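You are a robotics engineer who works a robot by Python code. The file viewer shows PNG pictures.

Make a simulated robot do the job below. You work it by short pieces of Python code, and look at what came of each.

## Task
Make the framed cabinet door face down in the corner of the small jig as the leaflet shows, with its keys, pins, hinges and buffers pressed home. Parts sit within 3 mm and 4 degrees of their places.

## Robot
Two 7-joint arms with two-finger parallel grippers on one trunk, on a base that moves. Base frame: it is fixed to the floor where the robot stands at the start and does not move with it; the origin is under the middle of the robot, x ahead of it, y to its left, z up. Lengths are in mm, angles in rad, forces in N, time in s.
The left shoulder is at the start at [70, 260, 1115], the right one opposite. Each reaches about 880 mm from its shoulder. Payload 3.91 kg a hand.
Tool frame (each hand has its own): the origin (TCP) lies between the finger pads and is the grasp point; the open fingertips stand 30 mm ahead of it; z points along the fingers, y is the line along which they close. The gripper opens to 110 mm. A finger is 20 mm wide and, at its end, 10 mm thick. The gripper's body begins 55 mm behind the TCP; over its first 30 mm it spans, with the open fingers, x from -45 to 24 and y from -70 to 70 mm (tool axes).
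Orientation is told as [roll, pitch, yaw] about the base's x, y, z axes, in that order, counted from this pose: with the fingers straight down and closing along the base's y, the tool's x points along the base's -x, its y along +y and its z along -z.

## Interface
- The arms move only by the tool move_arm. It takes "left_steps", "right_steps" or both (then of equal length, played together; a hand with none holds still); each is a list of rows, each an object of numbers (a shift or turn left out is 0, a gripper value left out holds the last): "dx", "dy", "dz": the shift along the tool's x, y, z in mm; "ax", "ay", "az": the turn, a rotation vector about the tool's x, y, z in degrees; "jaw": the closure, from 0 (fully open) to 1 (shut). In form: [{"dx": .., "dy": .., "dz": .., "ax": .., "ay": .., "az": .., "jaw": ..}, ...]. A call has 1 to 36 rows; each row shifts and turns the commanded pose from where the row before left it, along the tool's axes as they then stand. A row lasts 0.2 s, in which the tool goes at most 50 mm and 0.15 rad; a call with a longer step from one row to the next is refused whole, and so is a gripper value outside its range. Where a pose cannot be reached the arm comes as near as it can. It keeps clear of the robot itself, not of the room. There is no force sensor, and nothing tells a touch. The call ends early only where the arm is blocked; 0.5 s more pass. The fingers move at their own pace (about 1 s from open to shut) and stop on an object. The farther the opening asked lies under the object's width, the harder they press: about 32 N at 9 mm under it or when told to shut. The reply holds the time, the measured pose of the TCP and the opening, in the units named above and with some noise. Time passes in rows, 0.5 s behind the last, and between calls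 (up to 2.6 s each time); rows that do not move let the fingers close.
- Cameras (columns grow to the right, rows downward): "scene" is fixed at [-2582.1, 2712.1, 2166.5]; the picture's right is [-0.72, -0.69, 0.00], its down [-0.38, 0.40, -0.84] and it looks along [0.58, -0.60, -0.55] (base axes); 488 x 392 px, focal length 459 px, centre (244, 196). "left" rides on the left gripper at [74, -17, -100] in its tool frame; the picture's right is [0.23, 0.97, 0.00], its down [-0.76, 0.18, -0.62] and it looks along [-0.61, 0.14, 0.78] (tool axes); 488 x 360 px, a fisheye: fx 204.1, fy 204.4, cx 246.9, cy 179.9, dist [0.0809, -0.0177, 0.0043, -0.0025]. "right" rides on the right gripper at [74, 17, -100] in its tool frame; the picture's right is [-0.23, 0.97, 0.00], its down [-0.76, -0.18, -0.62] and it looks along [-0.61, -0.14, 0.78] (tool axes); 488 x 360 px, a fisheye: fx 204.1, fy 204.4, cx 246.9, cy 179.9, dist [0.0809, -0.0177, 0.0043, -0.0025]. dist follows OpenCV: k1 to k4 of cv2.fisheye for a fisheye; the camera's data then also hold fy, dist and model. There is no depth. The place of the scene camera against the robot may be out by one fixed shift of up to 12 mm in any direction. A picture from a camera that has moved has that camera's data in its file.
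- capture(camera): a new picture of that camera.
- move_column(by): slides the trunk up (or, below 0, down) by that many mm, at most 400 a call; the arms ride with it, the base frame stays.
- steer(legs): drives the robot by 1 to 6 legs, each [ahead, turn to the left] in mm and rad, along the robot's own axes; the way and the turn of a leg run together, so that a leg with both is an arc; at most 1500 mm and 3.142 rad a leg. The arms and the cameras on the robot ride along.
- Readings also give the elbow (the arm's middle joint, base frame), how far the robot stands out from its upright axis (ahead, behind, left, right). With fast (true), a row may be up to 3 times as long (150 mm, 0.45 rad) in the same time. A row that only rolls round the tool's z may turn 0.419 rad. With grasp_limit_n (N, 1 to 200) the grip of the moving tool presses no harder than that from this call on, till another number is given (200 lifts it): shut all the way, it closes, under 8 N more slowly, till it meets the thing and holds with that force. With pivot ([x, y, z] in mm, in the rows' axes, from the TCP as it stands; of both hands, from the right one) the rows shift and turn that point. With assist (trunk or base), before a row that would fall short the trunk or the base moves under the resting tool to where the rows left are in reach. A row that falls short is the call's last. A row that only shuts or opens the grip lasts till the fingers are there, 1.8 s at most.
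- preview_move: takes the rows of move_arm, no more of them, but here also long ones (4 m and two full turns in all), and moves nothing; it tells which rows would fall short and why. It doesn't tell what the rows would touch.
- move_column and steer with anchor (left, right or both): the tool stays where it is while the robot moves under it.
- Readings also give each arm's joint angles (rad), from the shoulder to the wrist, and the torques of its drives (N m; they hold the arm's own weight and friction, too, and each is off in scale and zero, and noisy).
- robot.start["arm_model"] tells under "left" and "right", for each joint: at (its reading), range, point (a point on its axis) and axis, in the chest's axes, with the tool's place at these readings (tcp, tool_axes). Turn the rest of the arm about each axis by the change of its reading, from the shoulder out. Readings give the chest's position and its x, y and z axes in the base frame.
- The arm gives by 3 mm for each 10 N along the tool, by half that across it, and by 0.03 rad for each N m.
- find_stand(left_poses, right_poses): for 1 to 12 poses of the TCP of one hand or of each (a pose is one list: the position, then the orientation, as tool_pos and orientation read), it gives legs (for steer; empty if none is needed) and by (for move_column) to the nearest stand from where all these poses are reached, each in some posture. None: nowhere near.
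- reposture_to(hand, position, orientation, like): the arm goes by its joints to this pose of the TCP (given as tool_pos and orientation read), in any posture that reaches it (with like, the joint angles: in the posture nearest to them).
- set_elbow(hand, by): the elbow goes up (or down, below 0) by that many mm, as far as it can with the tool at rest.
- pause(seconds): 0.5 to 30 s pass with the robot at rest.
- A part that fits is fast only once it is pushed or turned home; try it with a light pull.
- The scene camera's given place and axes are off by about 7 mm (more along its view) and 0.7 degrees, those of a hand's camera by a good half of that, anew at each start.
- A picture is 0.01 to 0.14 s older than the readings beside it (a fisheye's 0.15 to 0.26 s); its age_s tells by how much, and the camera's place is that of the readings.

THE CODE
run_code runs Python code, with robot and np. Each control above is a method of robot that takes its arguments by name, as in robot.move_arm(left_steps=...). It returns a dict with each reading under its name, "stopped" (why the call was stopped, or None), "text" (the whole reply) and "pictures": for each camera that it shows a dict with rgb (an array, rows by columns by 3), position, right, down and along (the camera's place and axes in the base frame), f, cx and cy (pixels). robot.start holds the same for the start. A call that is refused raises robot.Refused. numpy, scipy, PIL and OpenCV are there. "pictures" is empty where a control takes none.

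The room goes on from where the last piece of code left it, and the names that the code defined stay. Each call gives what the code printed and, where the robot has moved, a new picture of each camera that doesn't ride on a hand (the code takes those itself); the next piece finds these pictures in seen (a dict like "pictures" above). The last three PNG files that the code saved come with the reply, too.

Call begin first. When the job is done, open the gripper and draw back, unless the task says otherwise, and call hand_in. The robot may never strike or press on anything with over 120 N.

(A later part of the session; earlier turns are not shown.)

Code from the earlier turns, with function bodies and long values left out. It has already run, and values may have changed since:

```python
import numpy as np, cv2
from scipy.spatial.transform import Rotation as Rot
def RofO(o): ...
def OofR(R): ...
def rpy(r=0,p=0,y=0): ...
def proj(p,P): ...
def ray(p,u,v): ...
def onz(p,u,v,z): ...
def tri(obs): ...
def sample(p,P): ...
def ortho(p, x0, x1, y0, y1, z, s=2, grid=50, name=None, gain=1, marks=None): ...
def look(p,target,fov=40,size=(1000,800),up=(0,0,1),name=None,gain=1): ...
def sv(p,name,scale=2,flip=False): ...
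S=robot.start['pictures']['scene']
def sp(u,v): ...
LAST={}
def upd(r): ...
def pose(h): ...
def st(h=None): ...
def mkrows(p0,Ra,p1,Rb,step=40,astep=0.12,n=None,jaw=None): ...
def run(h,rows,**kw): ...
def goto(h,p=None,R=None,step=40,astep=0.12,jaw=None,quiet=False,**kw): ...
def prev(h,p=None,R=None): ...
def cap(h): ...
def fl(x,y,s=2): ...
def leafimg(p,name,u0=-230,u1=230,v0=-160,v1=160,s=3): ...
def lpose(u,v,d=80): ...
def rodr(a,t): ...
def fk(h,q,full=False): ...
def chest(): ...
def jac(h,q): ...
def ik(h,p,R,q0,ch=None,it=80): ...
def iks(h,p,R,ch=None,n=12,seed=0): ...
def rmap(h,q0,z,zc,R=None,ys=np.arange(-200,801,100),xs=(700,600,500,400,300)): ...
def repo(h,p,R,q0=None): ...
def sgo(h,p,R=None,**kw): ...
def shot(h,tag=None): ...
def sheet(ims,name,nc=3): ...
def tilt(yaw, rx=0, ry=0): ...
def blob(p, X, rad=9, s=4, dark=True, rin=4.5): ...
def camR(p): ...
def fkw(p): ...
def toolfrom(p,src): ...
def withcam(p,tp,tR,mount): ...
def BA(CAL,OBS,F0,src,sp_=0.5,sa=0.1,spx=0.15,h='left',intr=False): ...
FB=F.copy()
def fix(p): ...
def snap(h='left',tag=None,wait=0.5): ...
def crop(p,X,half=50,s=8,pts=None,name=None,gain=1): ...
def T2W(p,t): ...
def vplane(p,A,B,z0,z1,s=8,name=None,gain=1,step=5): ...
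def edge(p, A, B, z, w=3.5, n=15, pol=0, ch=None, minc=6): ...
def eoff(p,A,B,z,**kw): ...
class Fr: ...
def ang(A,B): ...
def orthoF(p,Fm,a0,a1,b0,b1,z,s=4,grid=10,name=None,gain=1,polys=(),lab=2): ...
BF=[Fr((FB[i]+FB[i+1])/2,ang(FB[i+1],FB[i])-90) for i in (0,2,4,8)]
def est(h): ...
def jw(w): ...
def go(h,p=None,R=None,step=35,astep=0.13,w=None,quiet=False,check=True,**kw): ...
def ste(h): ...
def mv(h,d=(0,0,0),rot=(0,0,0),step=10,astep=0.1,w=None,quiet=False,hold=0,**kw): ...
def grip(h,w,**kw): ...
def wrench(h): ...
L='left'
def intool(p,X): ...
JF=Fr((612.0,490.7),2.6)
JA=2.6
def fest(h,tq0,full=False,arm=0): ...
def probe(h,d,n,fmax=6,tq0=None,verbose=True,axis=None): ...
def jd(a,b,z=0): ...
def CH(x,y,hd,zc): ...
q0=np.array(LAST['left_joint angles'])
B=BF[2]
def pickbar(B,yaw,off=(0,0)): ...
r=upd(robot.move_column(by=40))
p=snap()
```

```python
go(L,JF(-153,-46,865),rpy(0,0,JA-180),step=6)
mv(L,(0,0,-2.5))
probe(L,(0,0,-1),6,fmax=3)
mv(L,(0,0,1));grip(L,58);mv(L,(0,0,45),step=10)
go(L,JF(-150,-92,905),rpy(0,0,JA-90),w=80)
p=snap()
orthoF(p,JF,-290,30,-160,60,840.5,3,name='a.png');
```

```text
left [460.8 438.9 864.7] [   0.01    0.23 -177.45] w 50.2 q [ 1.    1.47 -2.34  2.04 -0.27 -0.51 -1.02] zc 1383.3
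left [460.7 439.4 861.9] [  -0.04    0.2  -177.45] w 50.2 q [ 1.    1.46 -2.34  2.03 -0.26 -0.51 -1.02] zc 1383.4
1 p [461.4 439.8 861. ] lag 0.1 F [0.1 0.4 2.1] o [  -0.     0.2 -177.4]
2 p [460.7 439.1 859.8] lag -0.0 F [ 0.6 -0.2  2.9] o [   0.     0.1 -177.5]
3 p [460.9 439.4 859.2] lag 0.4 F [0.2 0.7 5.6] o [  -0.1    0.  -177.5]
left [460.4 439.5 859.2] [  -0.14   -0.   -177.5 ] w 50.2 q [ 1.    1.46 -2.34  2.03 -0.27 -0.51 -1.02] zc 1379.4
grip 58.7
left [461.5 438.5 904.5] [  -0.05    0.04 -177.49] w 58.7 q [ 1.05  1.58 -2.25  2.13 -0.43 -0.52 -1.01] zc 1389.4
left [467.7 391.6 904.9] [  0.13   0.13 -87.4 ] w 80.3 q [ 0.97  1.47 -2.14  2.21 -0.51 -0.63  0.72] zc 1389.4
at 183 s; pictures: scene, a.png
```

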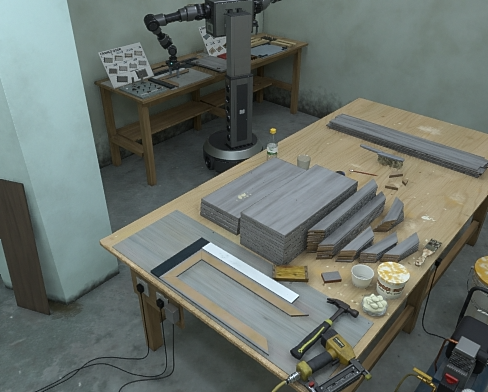

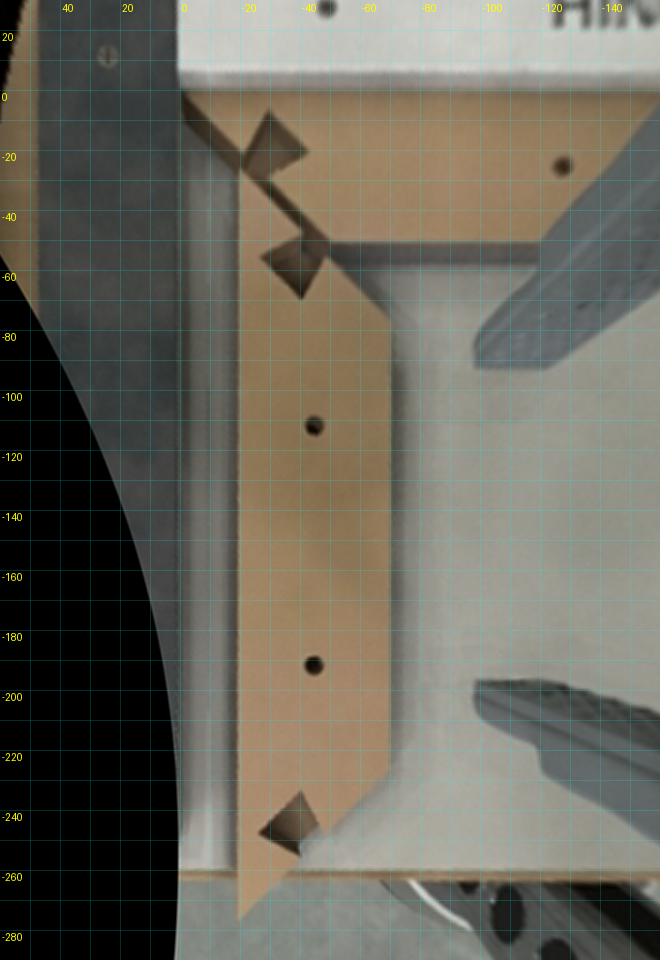

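```python
Rr=rpy(0,0,JA-90)
go(L,JF(-155,-88,862),Rr,step=10)
go(L,JF(-155,-82,862),Rr,step=3)
go(L,JF(-143,-64,862),Rr,step=2.5)
probe(L,jd(0.3,0.9),8,fmax=3.5);
p=snap();print(JF.inv(p['TP']))
orthoF(p,JF,-290,30,-160,60,840.5,3,name='a.png');
```

```text
left [461.7 395.8 862. ] [ -0.33  -0.11 -87.3 ] w 80.3 q [ 0.87  1.38 -2.17  2.08 -0.34 -0.61  0.66] zc 1389.5
left [460.  401.7 862. ] [  0.11   0.17 -87.32] w 80.3 q [ 0.86  1.39 -2.17  2.08 -0.32 -0.61  0.64] zc 1389.4
left [472.1 419.2 862.5] [  0.09   0.17 -87.39] w 80.3 q [ 0.87  1.42 -2.15  2.03 -0.34 -0.54  0.61] zc 1389.4
1 p [472.9 420.7 862. ] lag -0.7 F [-0.1  0.1  1.4] o [  0.1   0.2 -87.4]
2 p [473.  420.8 861.9] lag 0.1 F [-0.2  0.1  1.9] o [  0.1   0.2 -87.3]
3 p [472.3 421.9 862.3] lag 0.2 F [-0.3  0.2  1.9] o [  0.1   0.2 -87.3]
4 p [472.4 423.6 862.2] lag -0.5 F [-0.5  0.2  1.8] o [  0.    0.2 -87.4]
5 p [472.5 423.6 862.1] lag 0.5 F [-0.4 -0.6 -0.1] o [  0.    0.1 -87.4]
6 p [472.6 423.8 862.1] lag 1.2 F [-0.7 -2.5 -0.6] o [  0.    0.1 -87.4]
7 p [472.7 424.6 862.2] lag 1.3 F [-2.1 -4.4 -0.7] o [  0.   -0.2 -87.3]
[-142.24  -59.44]
at 191 s; pictures: scene, a.png
```

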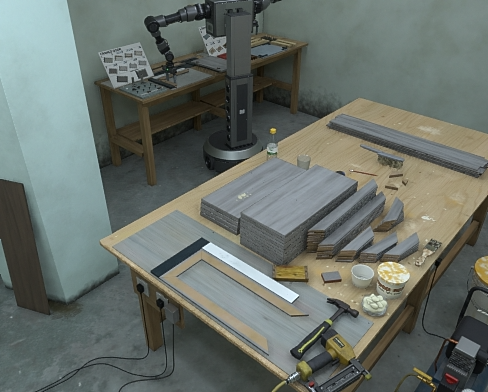

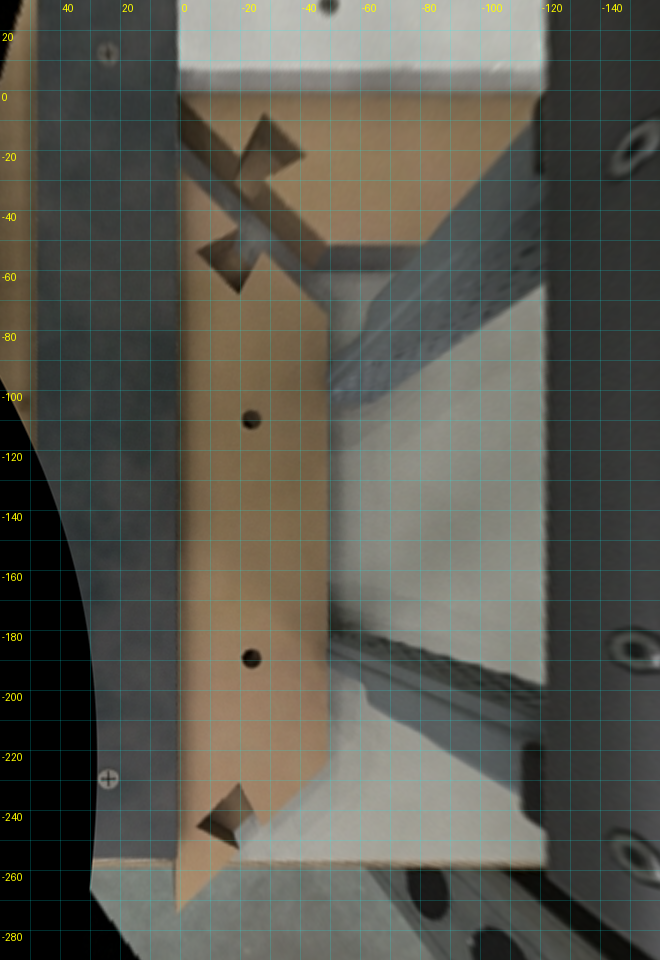

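```python
mv(L,jd(0,-6),step=3)
mv(L,(0,0,35),step=15)
Rr=rpy(0,0,JA+225)
go(L,JF(-248,-50,895),Rr,w=0)
go(L,JF(-248,-50,862),Rr,step=10)
p=snap();print(JF.inv(p['TP']))
a=orthoF(p,JF,-290,30,-160,60,840.5,3)
go(L,JF(-225,-46.5,862),Rr,step=2)
p=snap();print(JF.inv(p['TP']))
b=orthoF(p,JF,-290,30,-160,60,840.5,3)
sheet([a,b],'a.png')
```

```text
left [473.5 419.8 862.3] [  0.12   0.06 -87.3 ] w 80.3 q [ 0.87  1.42 -2.15  2.03 -0.34 -0.53  0.61] zc 1389.6
left [473.7 420.7 897.3] [  0.1   -0.   -87.37] w 80.3 q [ 0.92  1.52 -2.1   2.13 -0.46 -0.54  0.63] zc 1388.4
left [365.6 429.7 895.6] [   0.26   -0.02 -132.77] w 0.0 q [ 0.63  1.53 -2.29  2.21  0.11 -0.67 -0.49] zc 1388.5
left [367.2 430.1 860.5] [  -0.28   -0.12 -132.04] w 0.0 q [ 0.47  1.44 -2.14  2.11  0.12 -0.65 -0.43] zc 1390.1
[-247.04  -49.54]
left [388.8 434.3 862.4] [   0.26   -0.15 -132.67] w 0.0 q [ 0.52  1.46 -2.11  2.09  0.02 -0.61 -0.4 ] zc 1390.1
[-225.52  -46.23]
at 200 s; pictures: scene, a.png
```

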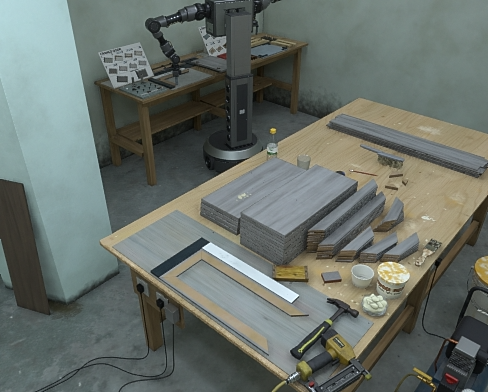

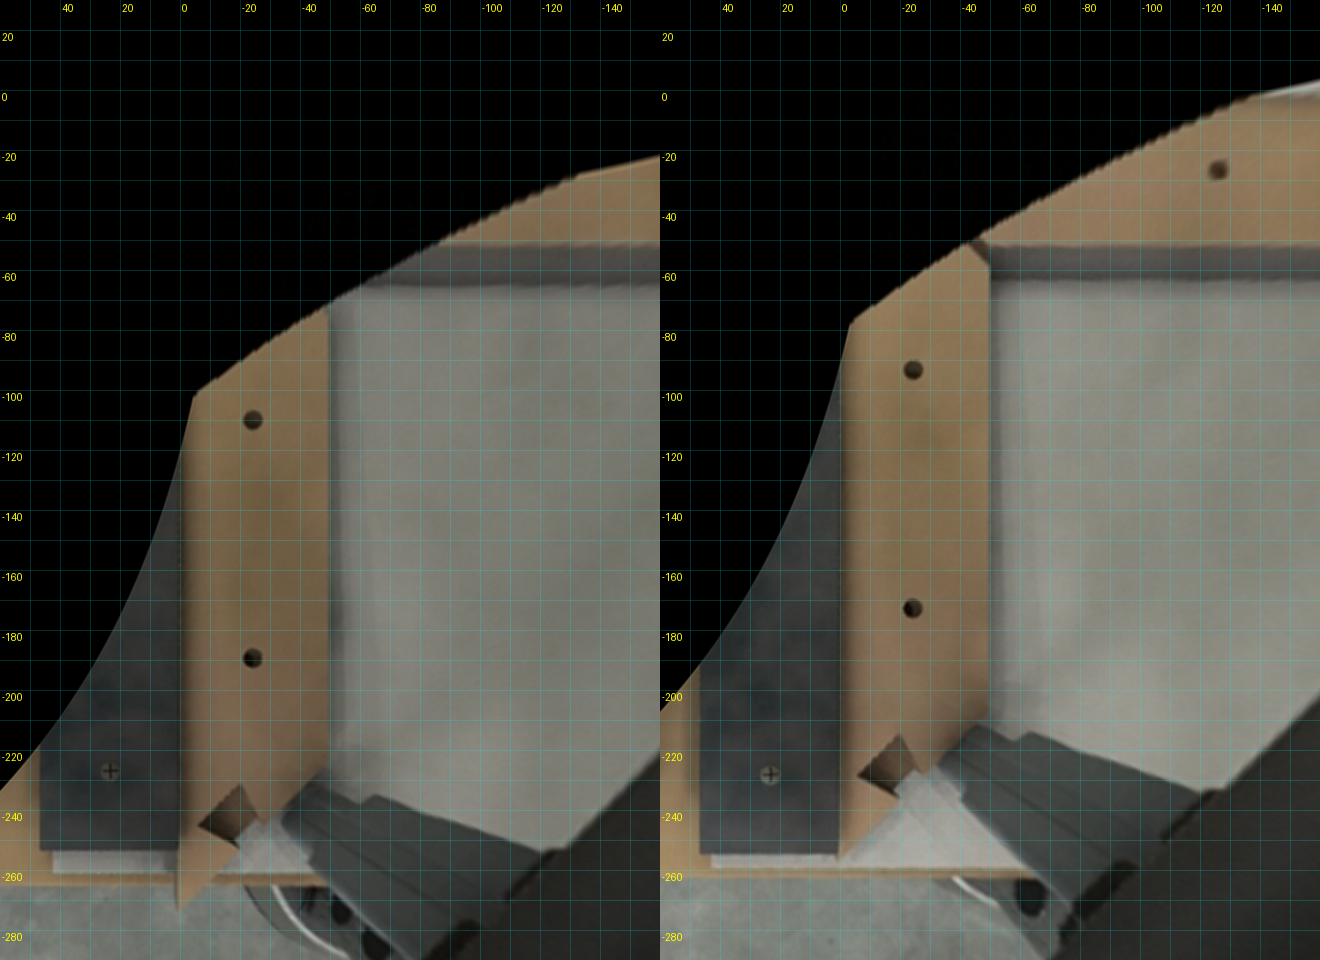

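```python
def jb(p,a,b,z=840.5,**kw):
    q=blob(p,JF(a,b,z),**kw);return None if q is None else JF.inv(q)
mv(L,jd(4.5,0),step=1.5)
p=snap();tq=np.array(LAST['left_joint torques'])
print(jb(p,-25.5,-127),jb(p,-88,-25),jb(p,-168,-25))
for i in range(4):
    probe(L,jd(0.8,0),1,tq0=tq);p=snap(wait=0)
    h1,h2,h3=jb(p,-25.5,-127),jb(p,-86,-25),jb(p,-166,-25);print(h1,h2,h3,h2-h1)
    if (h2-h1)[0]>-59.9: break
orthoF(p,JF,-290,30,-160,60,840.5,3,name='a.png');
```

```text
left [393.7 433.9 862.6] [   0.22   -0.11 -132.68] w 0.0 q [ 0.53  1.46 -2.1   2.09 -0.01 -0.61 -0.39] zc 1390.1
[ -26.54 -126.42] [-88.74 -24.81] [-168.21  -24.62]
1 p [394.5 434.7 863.1] lag 0.0 F [-0.1 -0.6 -0.9] o [   0.2   -0.1 -132.7]
[ -25.2  -126.38] [-87.49 -24.32] [-167.41  -24.1 ] [-62.28 102.05]
1 p [394.8 434.4 863.1] lag 0.5 F [-0.3 -1.1 -1.3] o [   0.3   -0.2 -132.6]
[ -25.41 -127.04] [-87.02 -24.69] [-166.89  -24.52] [-61.61 102.35]
1 p [395.3 434.4 862.9] lag 0.3 F [-1.  -0.6 -1.5] o [   0.2   -0.2 -132.7]
[ -26.21 -126.6 ] [-86.64 -24.88] [-166.14  -24.71] [-60.42 101.72]
1 p [395.5 434.  862.5] lag 0.6 F [-2.2 -0.9 -1.7] o [   0.1   -0.3 -132.7]
[ -27.45 -126.17] [-87.2 -24.8] [-166.43  -24.59] [-59.75 101.37]
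at 203 s; pictures: scene, a.png
```

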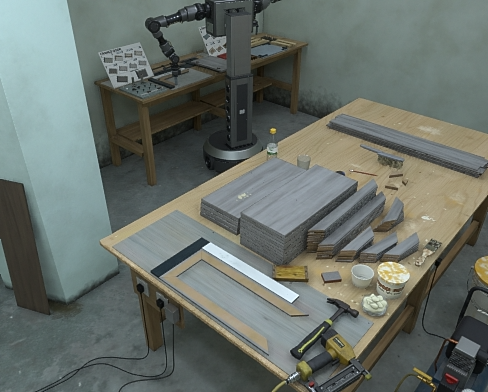

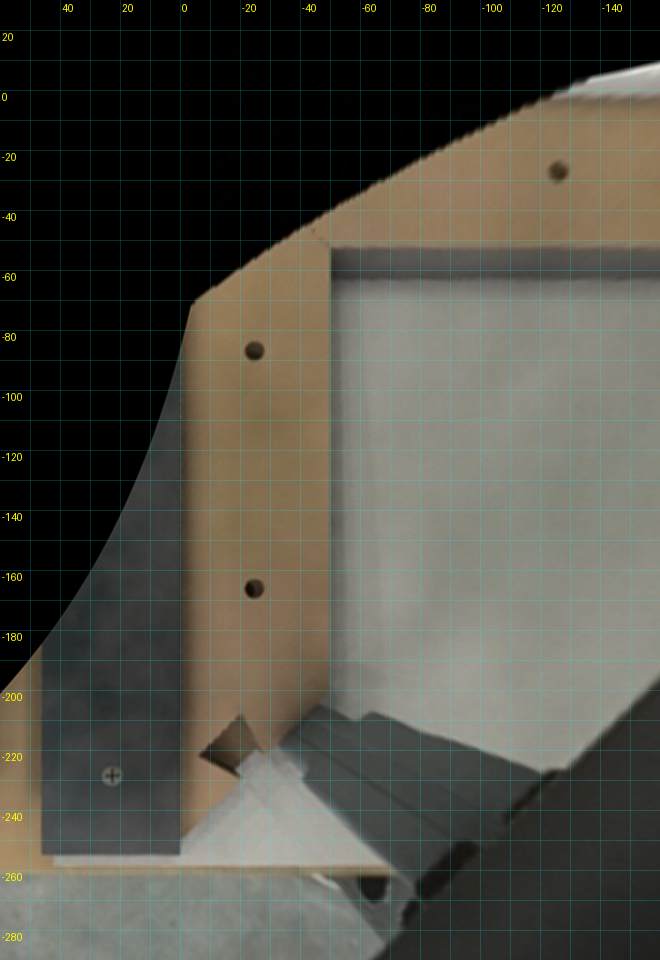

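```python
mv(L,jd(-5,-4),step=3)
mv(L,(0,0,60),step=20)
go(L,JF(-60,-90,900),rpy(0,0,JA-90),w=64)
p=snap(tag='c1');orthoF(p,JF,-130,40,-160,50,840.5,5,name='a.png')
B=BF[1]
go(L,B(0,0,900),rpy(0,0,B.a-90))
p=snap();print([(j,(blob(p,X)-X).round(1)) for j,X in enumerate(FB) if blob(p,X) is not None])
pickbar(B,B.a-90,(0.5,-0.3))
go(L,JF(-231,-201,930),rpy(0,0,JA-90))
go(L,JF(-231,-201,880),rpy(0,0,JA-90),step=15)
p=snap();print(JF.inv(p['TP']));sv(p,'b.png',2,True)
```

```text
left [392.1 431.1 861.8] [   0.21   -0.13 -132.75] w 0.0 q [ 0.53  1.46 -2.09  2.09 -0.   -0.62 -0.38] zc 1389.1
left [392.3 429.5 922.6] [   0.25   -0.09 -132.74] w 0.0 q [ 0.57  1.62 -2.03  2.27 -0.13 -0.64 -0.39] zc 1389.1
left [557.8 399.  899.2] [ -0.07   0.18 -86.96] w 64.3 q [ 0.81  1.41 -1.7   2.   -0.77 -0.43  0.77] zc 1389.1
left [787.5 214.1 901.2] [ -0.22   0.13 -87.52] w 64.3 q [ 1.16  0.74 -1.64  1.28 -1.15 -0.19  0.85] zc 1389.1
[(2, array([-0.1,  0.2,  0. ])), (3, array([-0.2,  0.2,  0. ])), (6, array([-0. ,  0.6,  0. ]))]
left [789.6 216.7 879.2] [  0.16  -0.26 -87.55] w 64.3 q [ 1.12  0.72 -1.65  1.22 -1.09 -0.18  0.81] zc 1390.1
left [789.3 216.2 863.2] [  0.14  -0.18 -87.5 ] w 64.3 q [ 1.09  0.7  -1.66  1.17 -1.06 -0.18  0.78] zc 1390.1
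grip 50.5
holes in tool [array([70.8,  0. , 20.1])] z 863.9571020816692
left [790.7 214.7 876.1] [ -0.16   0.03 -87.48] w 50.5 q [ 1.11  0.71 -1.64  1.19 -1.1  -0.18  0.8 ] zc 1390.1
left [789.3 216.2 947.3] [  0.01   0.03 -87.41] w 50.5 q [ 1.24  0.79 -1.63  1.39 -1.24 -0.18  0.92] zc 1389.5
left [391.3 279.6 928.7] [ -0.06   0.09 -87.4 ] w 50.3 q [ 0.94  1.03 -2.24  2.51 -0.85 -1.13  1.49] zc 1388.0
left [390.2 280.1 879.1] [ -0.01   0.11 -87.47] w 50.3 q [ 0.68  1.1  -2.04  2.34 -0.56 -1.08  1.07] zc 1388.1
[-231.21 -201.01]
at 220 s; pictures: scene, a.png, b.png
```

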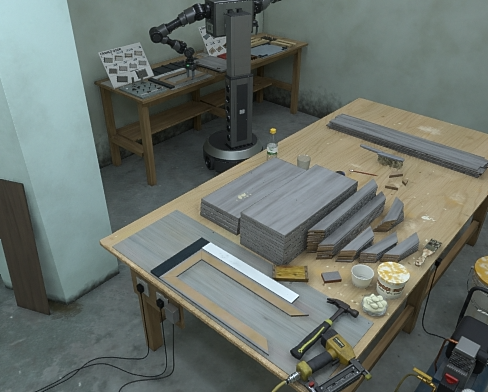

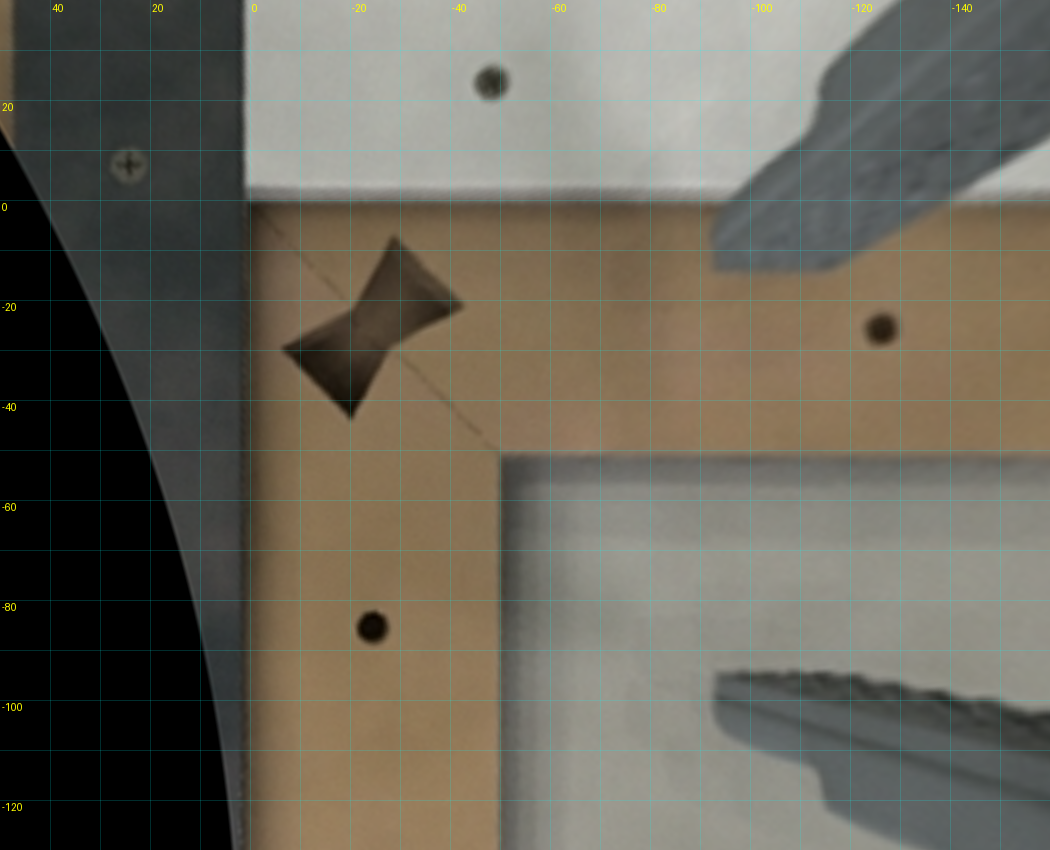

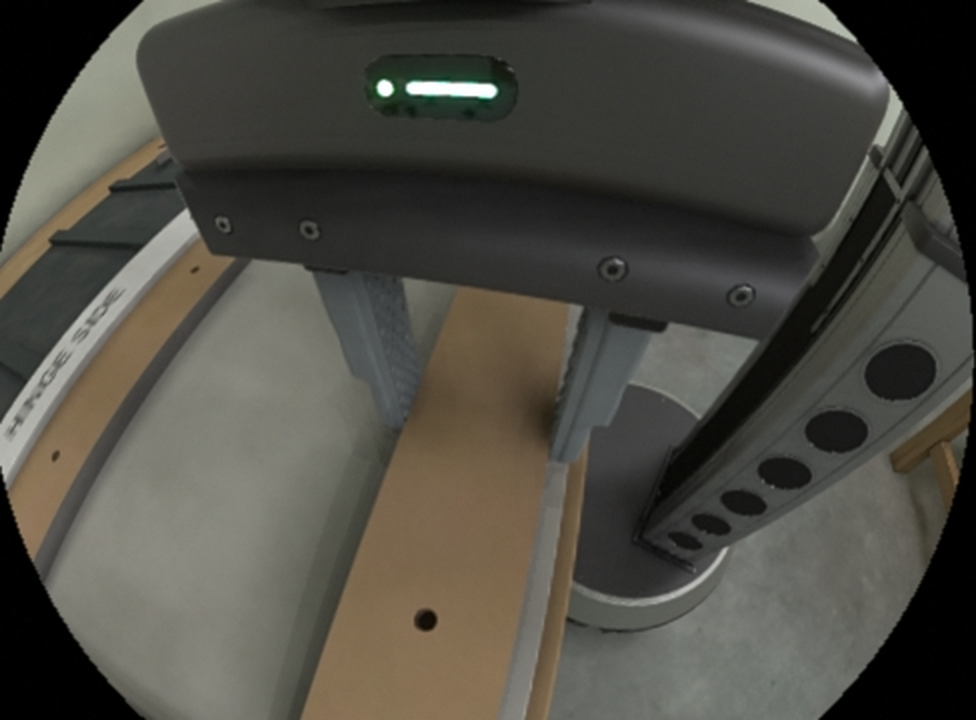

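```python
Rr=rpy(0,0,JA-90)
go(L,JF(-230,-200,865),Rr,step=6)
go(L,JF(-229,-199.5,861.5),Rr,step=2)
probe(L,(0,0,-0.8),5,fmax=2.5)
mv(L,(0,0,1.2))
p=snap();print(JF.inv(p['TP']),jb(p,-25.5,-127),jb(p,-229,-129))
```

```text
left [391.5 280.2 865.5] [ -0.03   0.05 -87.45] w 50.3 q [ 0.65  1.09 -2.02  2.29 -0.49 -1.05  0.99] zc 1388.0
left [391.5 280.7 863.3] [ -0.06   0.12 -87.35] w 50.3 q [ 0.64  1.09 -2.02  2.28 -0.48 -1.05  0.98] zc 1388.2
1 p [391.4 280.6 863.3] lag 0.7 F [-1.3  1.  -2.2] o [ -0.1   0.1 -87.3]
2 p [391.4 281.1 863. ] lag 1.2 F [-1.  -1.3  1.6] o [ -0.1   0.  -87.4]
3 p [391.5 280.9 863. ] lag 2.0 F [-0.8 -0.   6.1] o [ -0.1   0.  -87.3]
left [391.5 280.9 863. ] [ -0.07  -0.   -87.37] w 50.3 q [ 0.63  1.1  -2.02  2.28 -0.47 -1.05  0.97] zc 1386.9
[-229.66 -199.18] [ -24.9  -126.48] [-229.68 -128.38]
at 224 s; pictures: scene
```

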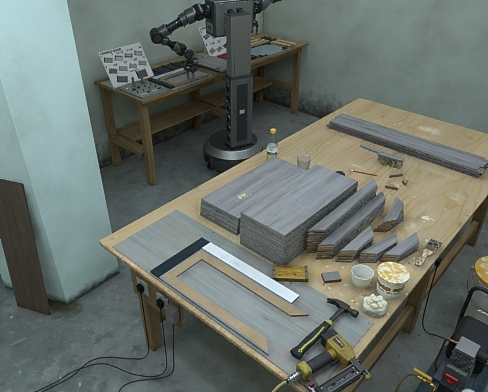

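```python
c=JF.inv(p['TP'])
for y0,y1 in ((-260,-235),(-180,-150),(-145,-115)):
    e1=eoff(p,JF(c[0]+25.5,y0),JF(c[0]+25.5,y1),840.5,ch=[1,0,-1],minc=2);e2=eoff(p,JF(c[0]-25.5,y0),JF(c[0]-25.5,y1),840.5,ch=[1,0,-1],minc=2)
    print(y0,e1,e2,51-e1+e2)
print(p['TP'],p['tp'],toolfrom(p,'fk')[0],toolfrom(p,'cam')[0])
sv(p,'a.png',2.5,True)
orthoF(p,JF,-290,30,-290,-50,840.5,3,name='b.png');
```

```text
-260 0.043788065818280646 -0.37354597468539197 50.582665959496325
-180 -0.07299087532415781 -0.3932630753895441 50.67972779993462
-145 -0.12316374575227172 -0.37914177167251556 50.74402197407976
[391.61 281.31 862.99] [390.6 280.8 863.4] [391.52 282.32 861.66] [392.22 280.58 864.73]
at 224 s; pictures: a.png, b.png
```

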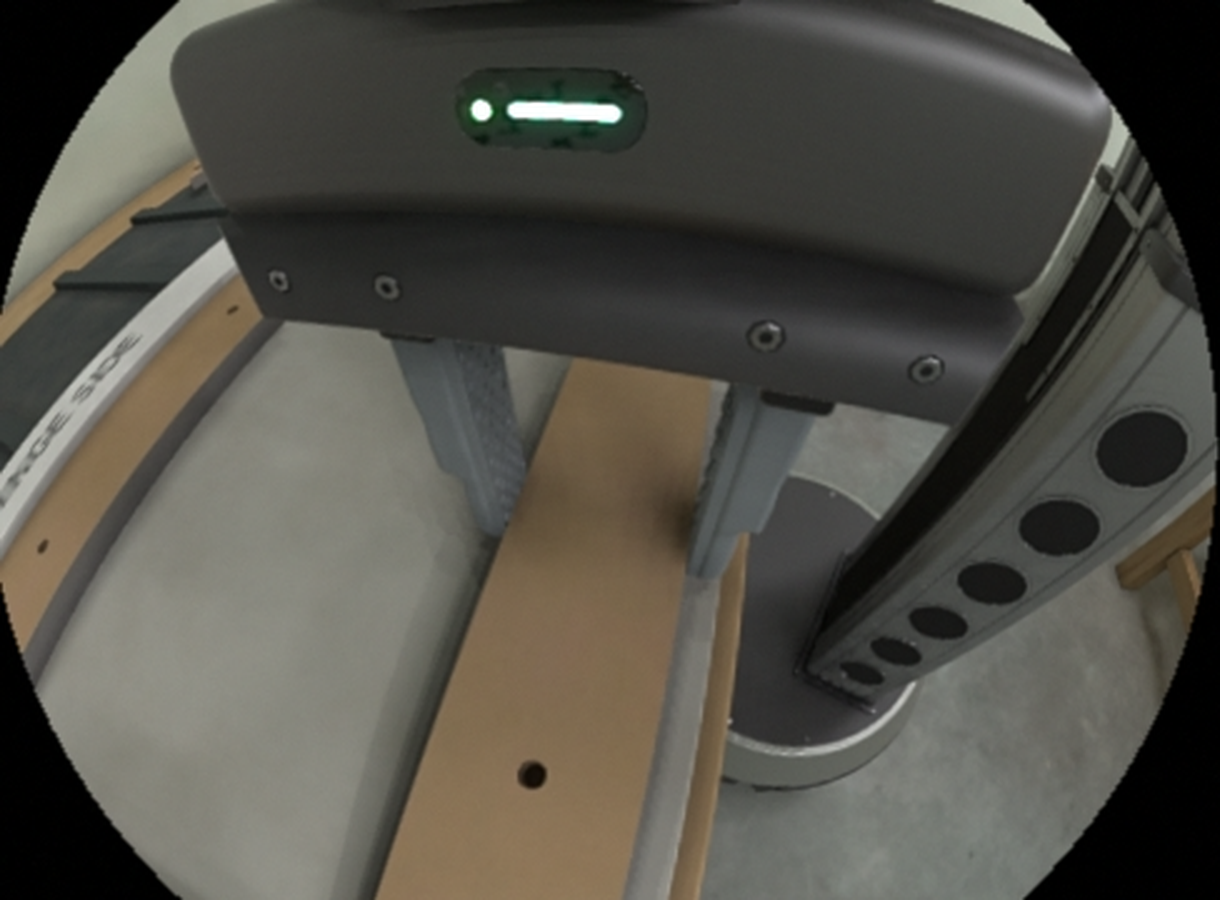

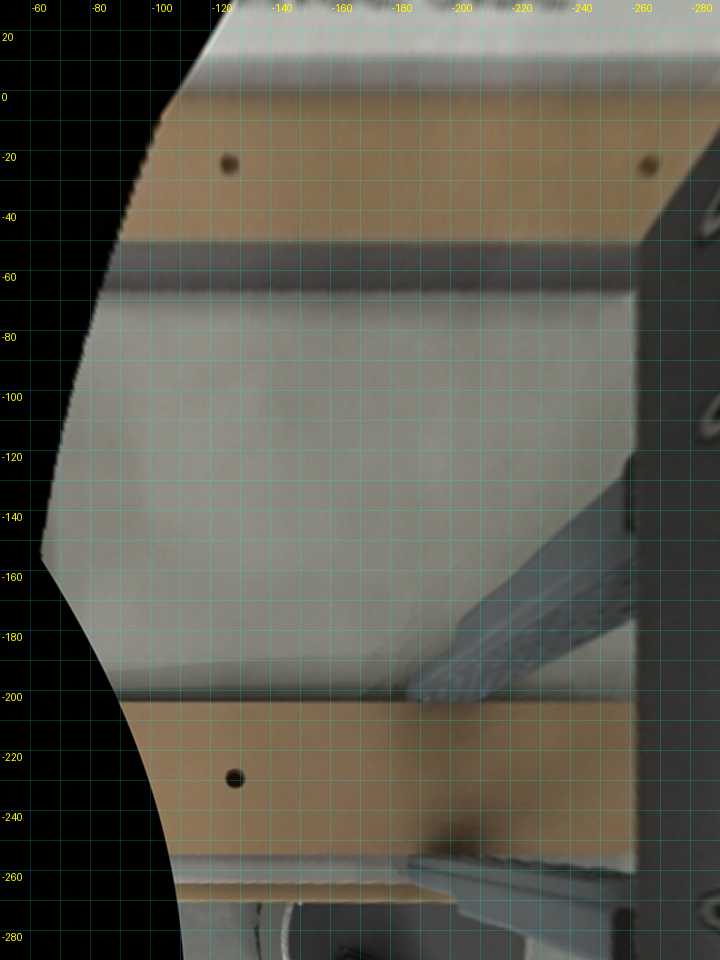

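```python
mv(L,(0,0,0.8))
mv(L,jd(2.5,1.6),step=1.5)
tq=np.array(LAST['left_joint torques'])
for i in range(4):
    p=snap(wait=0);h1,h2,h3=jb(p,-25.5,-127),jb(p,-226,-127),jb(p,-25.5,-267);print(h1,h2,h3,h2-h1)
    if (h2-h1)[0]>-200.3: break
    pp,Fx=probe(L,jd(0.7,0.2),1,tq0=tq)
    if Fx[0]<-2: break
```

```text
left [392.  280.3 863.6] [ -0.03  -0.03 -87.43] w 50.3 q [ 0.64  1.09 -2.02  2.28 -0.48 -1.05  0.98] zc 1388.9
left [393.  281.9 862.8] [ -0.06   0.09 -87.43] w 50.3 q [ 0.64  1.1  -2.02  2.28 -0.48 -1.04  0.97] zc 1389.0
[ -25.74 -126.77] [-228.17 -127.85] [ -26.27 -266.51] [-202.43   -1.08]
1 p [394.3 282.6 863.1] lag -0.7 F [0.4 1.1 1. ] o [ -0.1   0.1 -87.4]
[ -24.63 -126.92] [-226.82 -127.19] [ -25.   -266.93] [-202.19   -0.28]
1 p [394.7 282.4 863.1] lag 0.4 F [-1.   2.   1.5] o [ -0.    0.1 -87.4]
[ -25.01 -127.44] [-226.41 -127.39] [ -24.91 -267.38] [-201.41    0.05]
1 p [394.8 282.6 863.2] lag 0.6 F [-1.   1.8  0.7] o [ -0.1   0.1 -87.4]
[ -25.7  -127.53] [-226.41 -127.16] [ -26.03 -267.  ] [-200.71    0.37]
1 p [395.9 282.4 863. ] lag -0.3 F [-1.2  0.1 -0.9] o [ -0.2   0.  -87. ]
at 227 s; pictures: scene
```

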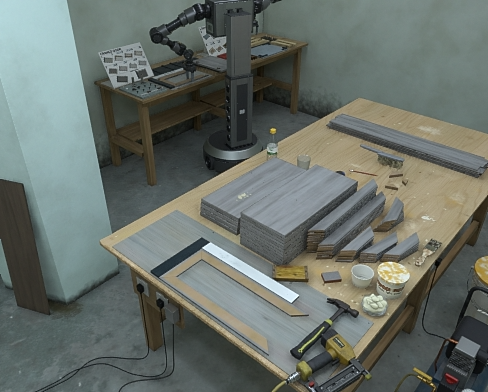

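```python
mv(L,jd(-0.7,0,-0.6))
grip(L,60);mv(L,(0,0,50),step=10)
go(L,JF(-150,-190,960),rpy(0,0,JA-180),w=110,step=20)
p=snap(tag='f1');orthoF(p,JF,-280,50,-420,50,840.5,2.8,name='a.png')
HOLES={'h1':(-25.5,-127.5),'h2':(-25.5,-267.5),'l1':(-85.5,-25.5),'l2':(-165.5,-25.5),'n1':(-225.5,-127.5),'n2':(-225.5,-267.5),'r1':(-85.5,-369.5),'r2':(-165.5,-369.5)}
def holes(p,z=840.5,pr=True):
    o={k:jb(p,*v,z) for k,v in HOLES.items()};o={k:v for k,v in o.items() if v is not None}
    if pr: print({k:(v-HOLES[k]).round(1).tolist() for k,v in o.items()})
    return o
holes(p);
```

```text
left [395.9 283.  862.8] [ -0.16   0.02 -87.  ] w 50.3 q [ 0.64  1.1  -2.01  2.28 -0.49 -1.03  0.98] zc 1388.4
grip 60.6
left [396.1 283.  910.9] [  0.08  -0.27 -87.37] w 60.6 q [ 0.79  1.12 -2.06  2.44 -0.74 -1.08  1.25] zc 1388.7
left [469.7 295.2 960.7] [   0.05    0.12 -177.46] w 109.6 q [ 1.04  1.21 -1.93  2.5  -1.13 -0.78 -0.09] zc 1388.5
{'h2': [-1.2, -0.3], 'l1': [-1.3, -0.3], 'l2': [-1.0, -0.1], 'n1': [-0.9, 0.2], 'n2': [-0.3, 0.3]}
at 234 s; pictures: scene, a.png
```

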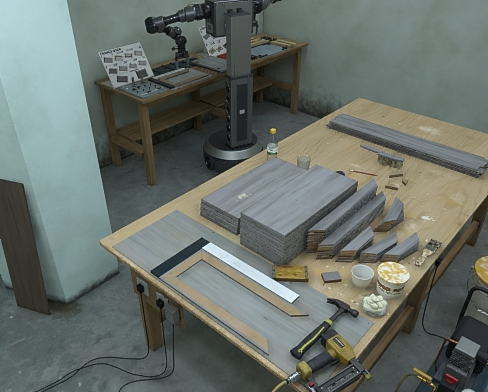

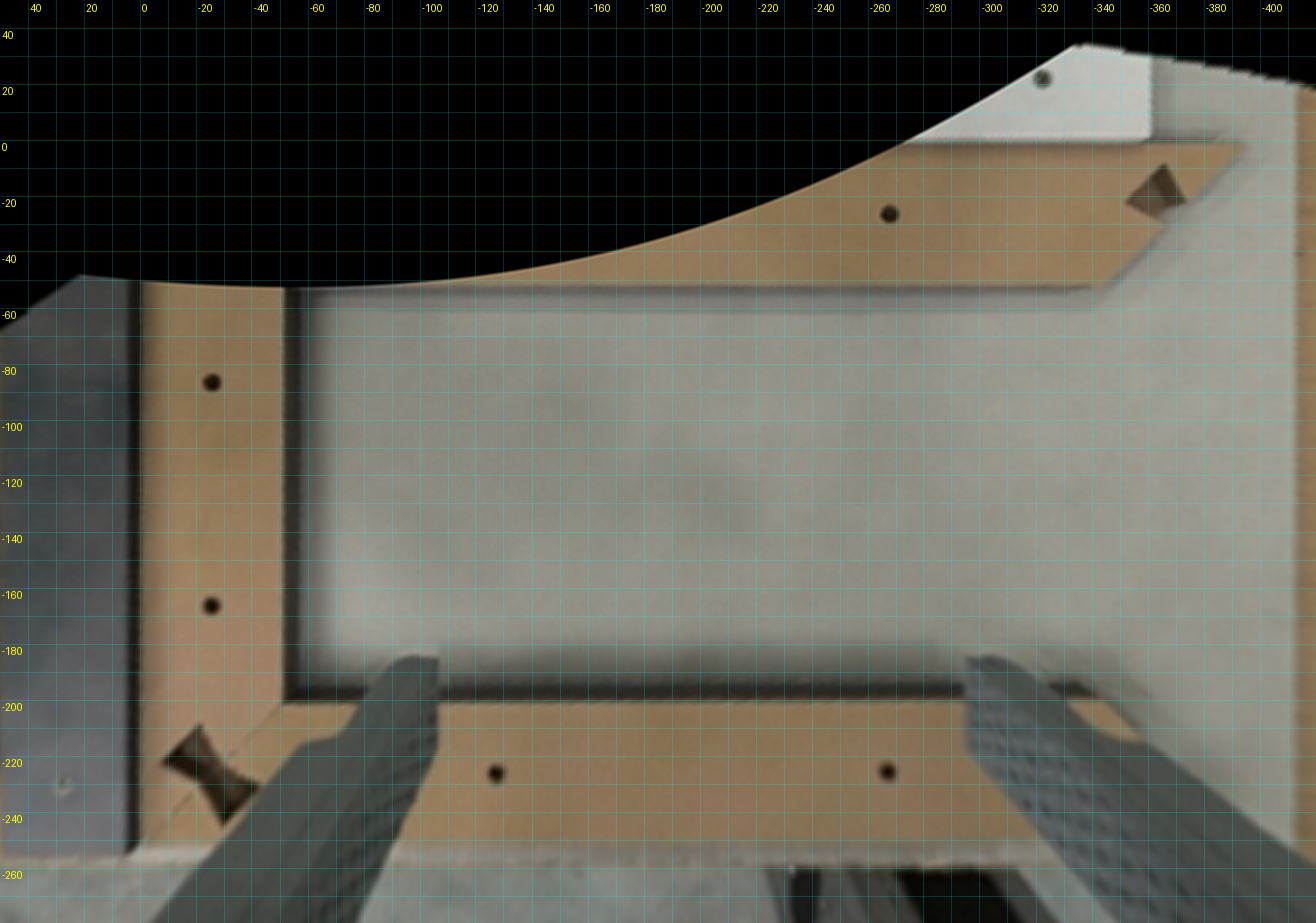

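```python
go(L,[640,240,1060],rpy(0,0,JA-240),step=25,w=64)
r=upd(robot.steer(legs=[[0,-0.2]]));print(r['stopped'],r['robot x, y, heading'])
r=upd(robot.move_column(by=-80));st()
B=BF[3]
go(L,[800,20,950],rpy(0,0,B.a+90),step=25)
go(L,B(0,0,900),rpy(0,0,B.a+90),step=20)
p=snap()
print([(j,(blob(p,X)-X).round(1)) for j,X in enumerate(FB) if blob(p,X) is not None])
sv(p,'a.png',2,True)
```

```text
left [ 640.9  238.4 1059.9] [  0.07  -0.25 122.49] w 64.5 q [ 1.64  1.03 -1.95  2.25 -1.3  -0.17 -1.09] zc 1389.3
None [168.9, 0.8, -0.496]
left [677.4 141.5 980.2] [  0.06  -0.17 111.27] w 64.5 q [ 1.63  1.04 -1.94  2.25 -1.3  -0.17 -1.09] t 239.5
right [ 344.  -573.3 1001.4] [  0.06  -5.21 -28.93] w 109.6 q [ 1.77  1.12 -2.03  2.08 -1.23 -0.13  2.5 ] t 239.5
left [800.5  19.8 948.9] [-0.1  -0.04 92.61] w 64.5 q [ 1.6   0.65 -2.    1.58 -1.17  0.02 -1.68] zc 1311.1
left [877.9 -64.5 900.2] [ 0.1  -0.1  92.18] w 64.5 q [ 1.47  0.28 -2.09  0.81 -1.09  0.29 -1.97] zc 1310.5
[(8, array([0.6, 1.5, 0. ])), (9, array([0.5, 1.1, 0. ]))]
at 244 s; pictures: scene, a.png
```

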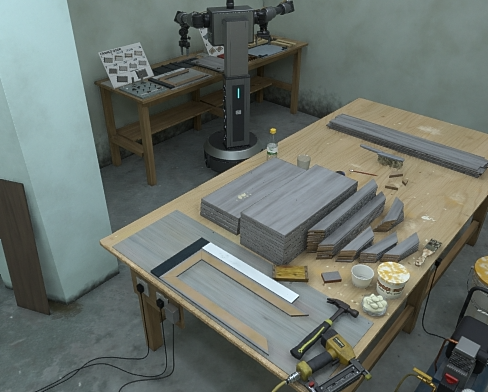

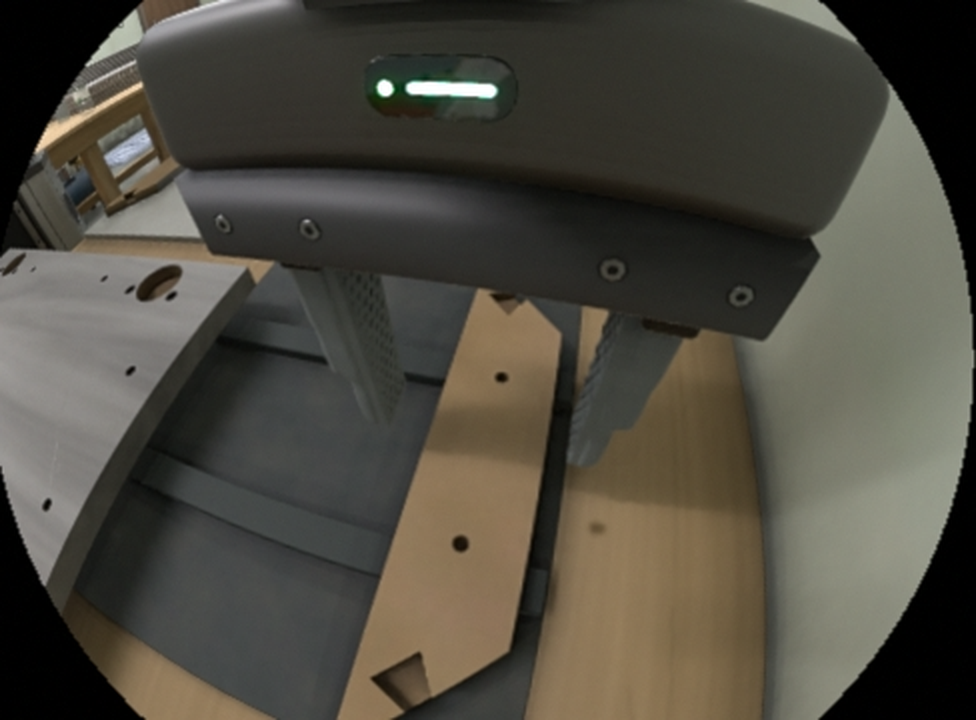

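```python
pickbar(B,B.a+90,(0.5,1.2))
go(L,[760,60,960],rpy(0,0,JA+110),step=15,astep=0.06)
r=upd(robot.move_column(by=90))
go(L,[640,0,1000],rpy(0,0,JA+140),step=15,astep=0.06)
r=upd(robot.steer(legs=[[0,0.497]]));print(r['stopped'],r['robot x, y, heading'])
r=upd(robot.steer(legs=[[-50,0]]));print(r['stopped'],r['robot x, y, heading']);st()
p=snap();sv(p,'a.png',2,True)
```

```text
left [878.5 -63.5 880.1] [ 0.07 -0.14 92.77] w 64.5 q [ 1.43  0.26 -2.11  0.75 -1.06  0.3  -1.98] zc 1310.5
left [878.5 -64.1 863.2] [-0.19  0.27 92.64] w 64.5 q [ 1.4   0.24 -2.12  0.7  -1.03  0.32 -1.99] zc 1310.5
grip 50.5
holes in tool [array([39.8,  0.4, 19.2]), array([-39.8,   0.2,  18.9])] z 863.0757456913788
left [879.  -64.1 874.8] [-0.18  0.29 92.61] w 50.5 q [ 1.42  0.25 -2.11  0.75 -1.04  0.3  -1.98] zc 1310.5
left [877.8 -64.4 947. ] [-0.22  0.21 92.61] w 50.5 q [ 1.56  0.33 -2.06  0.94 -1.15  0.27 -1.93] zc 1310.5
left [760.9  59.9 958.6] [ -0.09   0.03 112.69] w 50.5 q [ 1.57  0.8  -1.92  1.81 -1.23 -0.08 -1.24] zc 1314.9
left [ 639.5    0.8 1000.3] [  0.28   0.08 142.72] w 50.5 q [ 1.45  0.58 -1.96  2.05 -1.2  -0.29 -0.29] zc 1402.7
None [169.1, 2.1, -0.004]
None [120.5, 0.9, -0.006]
left [531.1 225.  999.7] [  0.29   0.17 171.03] w 50.5 q [ 1.45  0.58 -1.96  2.05 -1.2  -0.29 -0.29] t 260.6
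right [ 546.3 -421.7 1091.7] [ 0.06 -5.1  -0.63] w 109.6 q [ 1.77  1.12 -2.04  2.08 -1.23 -0.13  2.5 ] t 260.6
at 261 s; pictures: scene, a.png
```

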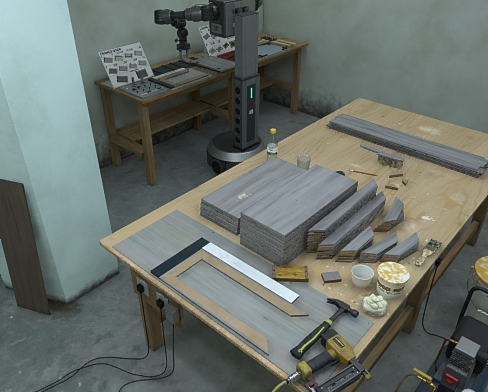

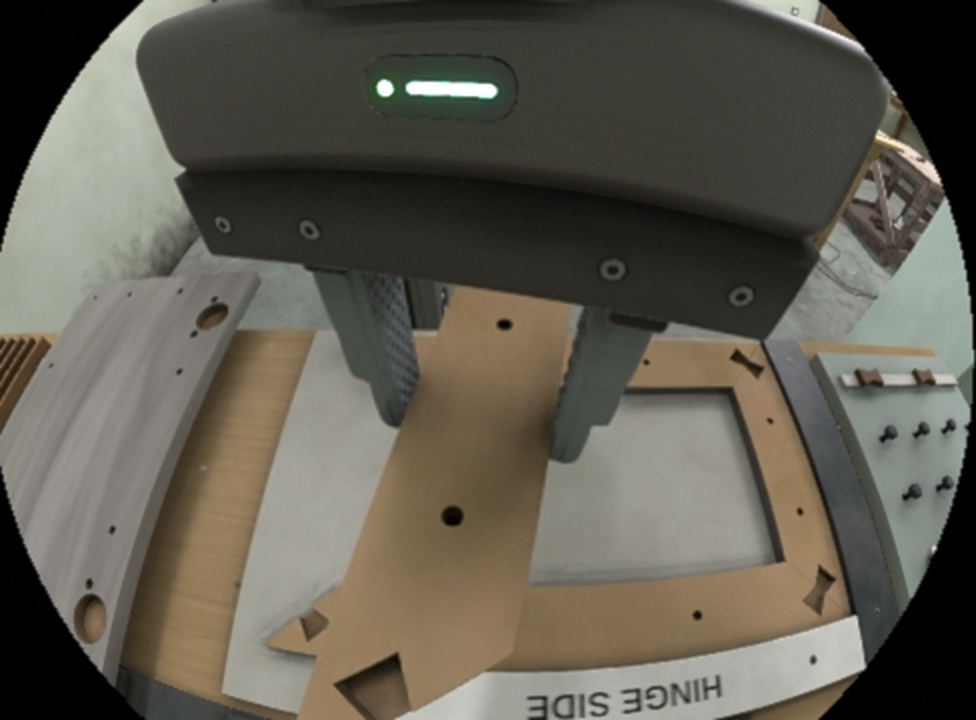

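```python
Rr=rpy(0,0,JA+180)
go(L,JF(-125.5,-378,910),Rr,step=15,astep=0.06)
go(L,JF(-125.5,-378,876),Rr,step=10)
p=snap();print(JF.inv(p['TP']),p['TP'][2]);holes(p);
zb=p['TP'][2]-19.1
print(jb(p,-85.5,-378,zb),jb(p,-165.5,-378,zb))
go(L,JF(-125.5,-378,864),Rr,step=5)
probe(L,(0,0,-1),7,fmax=3)
mv(L,(0,0,1.5))
p=snap();print(JF.inv(p['TP']),p['TP'][2]);holes(p);
orthoF(p,JF,-280,50,-430,-200,840.5,3,name='a.png');
```

```text
left [504.4 108.2 909.1] [  -0.16   -0.06 -177.29] w 50.5 q [ 1.22  0.25 -1.96  1.79 -1.18 -0.43  0.01] zc 1402.6
left [504.4 107.4 876.8] [  -0.08   -0.12 -177.34] w 50.5 q [ 1.17  0.23 -1.99  1.7  -1.1  -0.45 -0.08] zc 1403.0
[-124.84 -378.03] 876.9822563259294
{'n1': [0.5, -0.6]}
[ -85.03 -378.16] [-165.11 -378.21]
left [503.8 106.5 863.4] [   0.25    0.22 -177.4 ] w 50.5 q [ 1.14  0.23 -2.    1.66 -1.07 -0.47 -0.12] zc 1403.0
1 p [504.  106.5 863.2] lag 0.8 F [-0.3  0.5  3.2] o [   0.2    0.2 -177.4]
left [503.4 106.9 863.7] [   0.3     0.2  -177.38] w 50.5 q [ 1.14  0.23 -2.    1.67 -1.07 -0.47 -0.12] zc 1403.0
[-125.9  -378.48] 863.7000511610959
{'n1': [0.5, -1.5]}
at 268 s; pictures: scene, a.png
```

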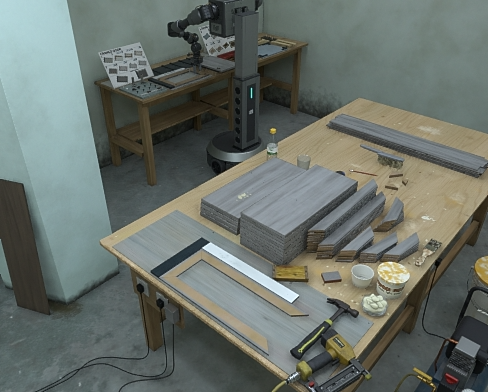

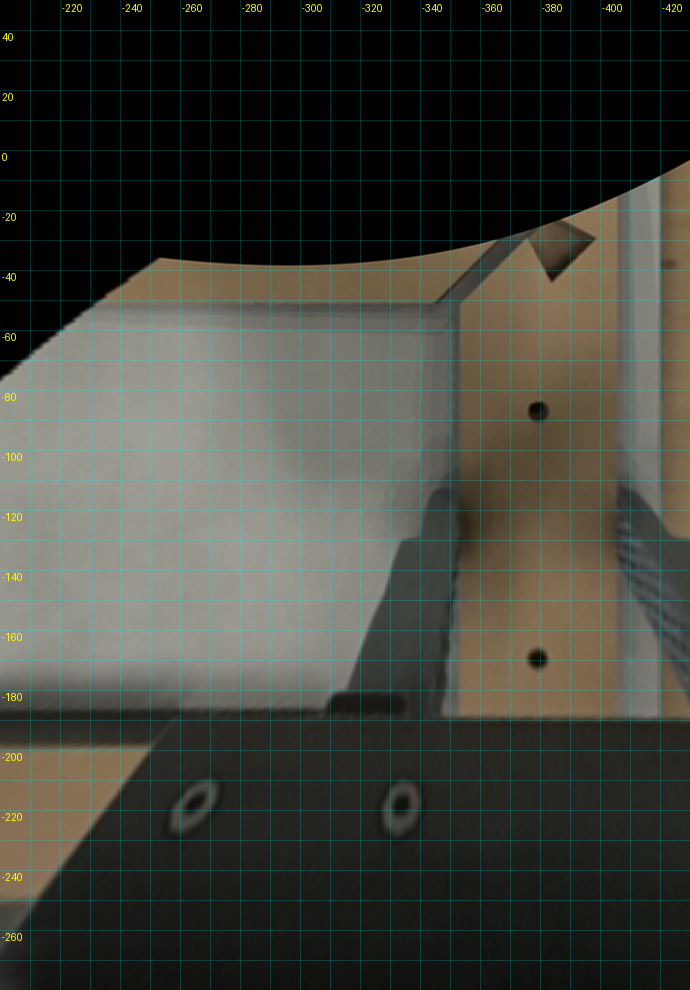

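```python
mv(L,(0,0,-2))
probe(L,(0,0,-1),5,fmax=4)
```

```text
left [503.3 107.7 861.8] [   0.24    0.13 -177.42] w 50.5 q [ 1.14  0.23 -2.    1.66 -1.07 -0.47 -0.12] zc 1403.0
1 p [503.  106.8 860.7] lag -0.2 F [-0.1 -0.1  0.3] o [   0.2    0.2 -177.5]
2 p [504.  106.5 859.8] lag -0.0 F [ 0.2 -0.  -0.1] o [   0.3    0.1 -177.4]
3 p [503.9 107.  860.2] lag 1.3 F [ 0.6 -0.2  0.8] o [   0.2    0.2 -177.4]
4 p [503.5 107.1 860.1] lag 2.3 F [ 0.5 -0.5  5.5] o [   0.2    0.2 -177.4]
at 270 s; pictures: scene
```

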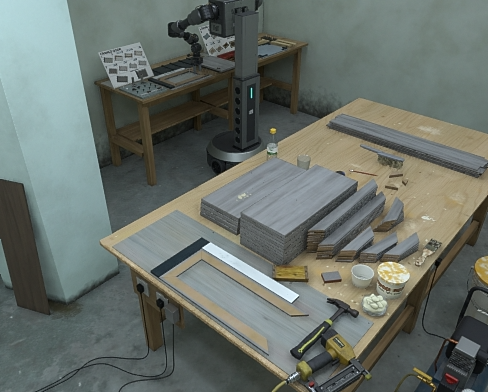

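```python
mv(L,(0,0,2.2))
mv(L,jd(0,5),step=1.5)
p=snap();ims=[orthoF(p,JF,-100,-20,-400,-320,840.5,8)];print(holes(p))
probe(L,jd(0,0.8),2,fmax=3)
p=snap();ims.append(orthoF(p,JF,-100,-20,-400,-320,840.5,8));print(holes(p))
sheet(ims,'a.png')
```

```text
left [503.  107.4 860.2] [   0.35    0.1  -177.42] w 50.5 q [ 1.13  0.23 -2.    1.66 -1.06 -0.47 -0.13] zc 1403.0
left [502.7 112.5 860.4] [   0.23    0.18 -177.39] w 50.5 q [ 1.13  0.25 -2.    1.67 -1.06 -0.47 -0.13] zc 1403.0
{'n1': [-0.1, -0.7], 'r1': [-1.1, -3.8], 'r2': [-1.3, -3.8]}
{'n1': array([-225.62, -128.24]), 'r1': array([ -86.61, -373.31]), 'r2': array([-166.82, -373.27])}
1 p [502.8 112.3 860.2] lag 0.9 F [-0.  -0.1 -0. ] o [   0.2    0.1 -177.4]
2 p [503.6 113.5 859.7] lag 0.5 F [-0.3  0.   1.5] o [   0.3    0.2 -177.4]
{'n1': [0.8, -1.2], 'r1': [-0.1, -2.7], 'r2': [0.1, -2.6]}
{'n1': array([-224.66, -128.68]), 'r1': array([ -85.6 , -372.17]), 'r2': array([-165.39, -372.12])}
at 274 s; pictures: scene, a.png
```

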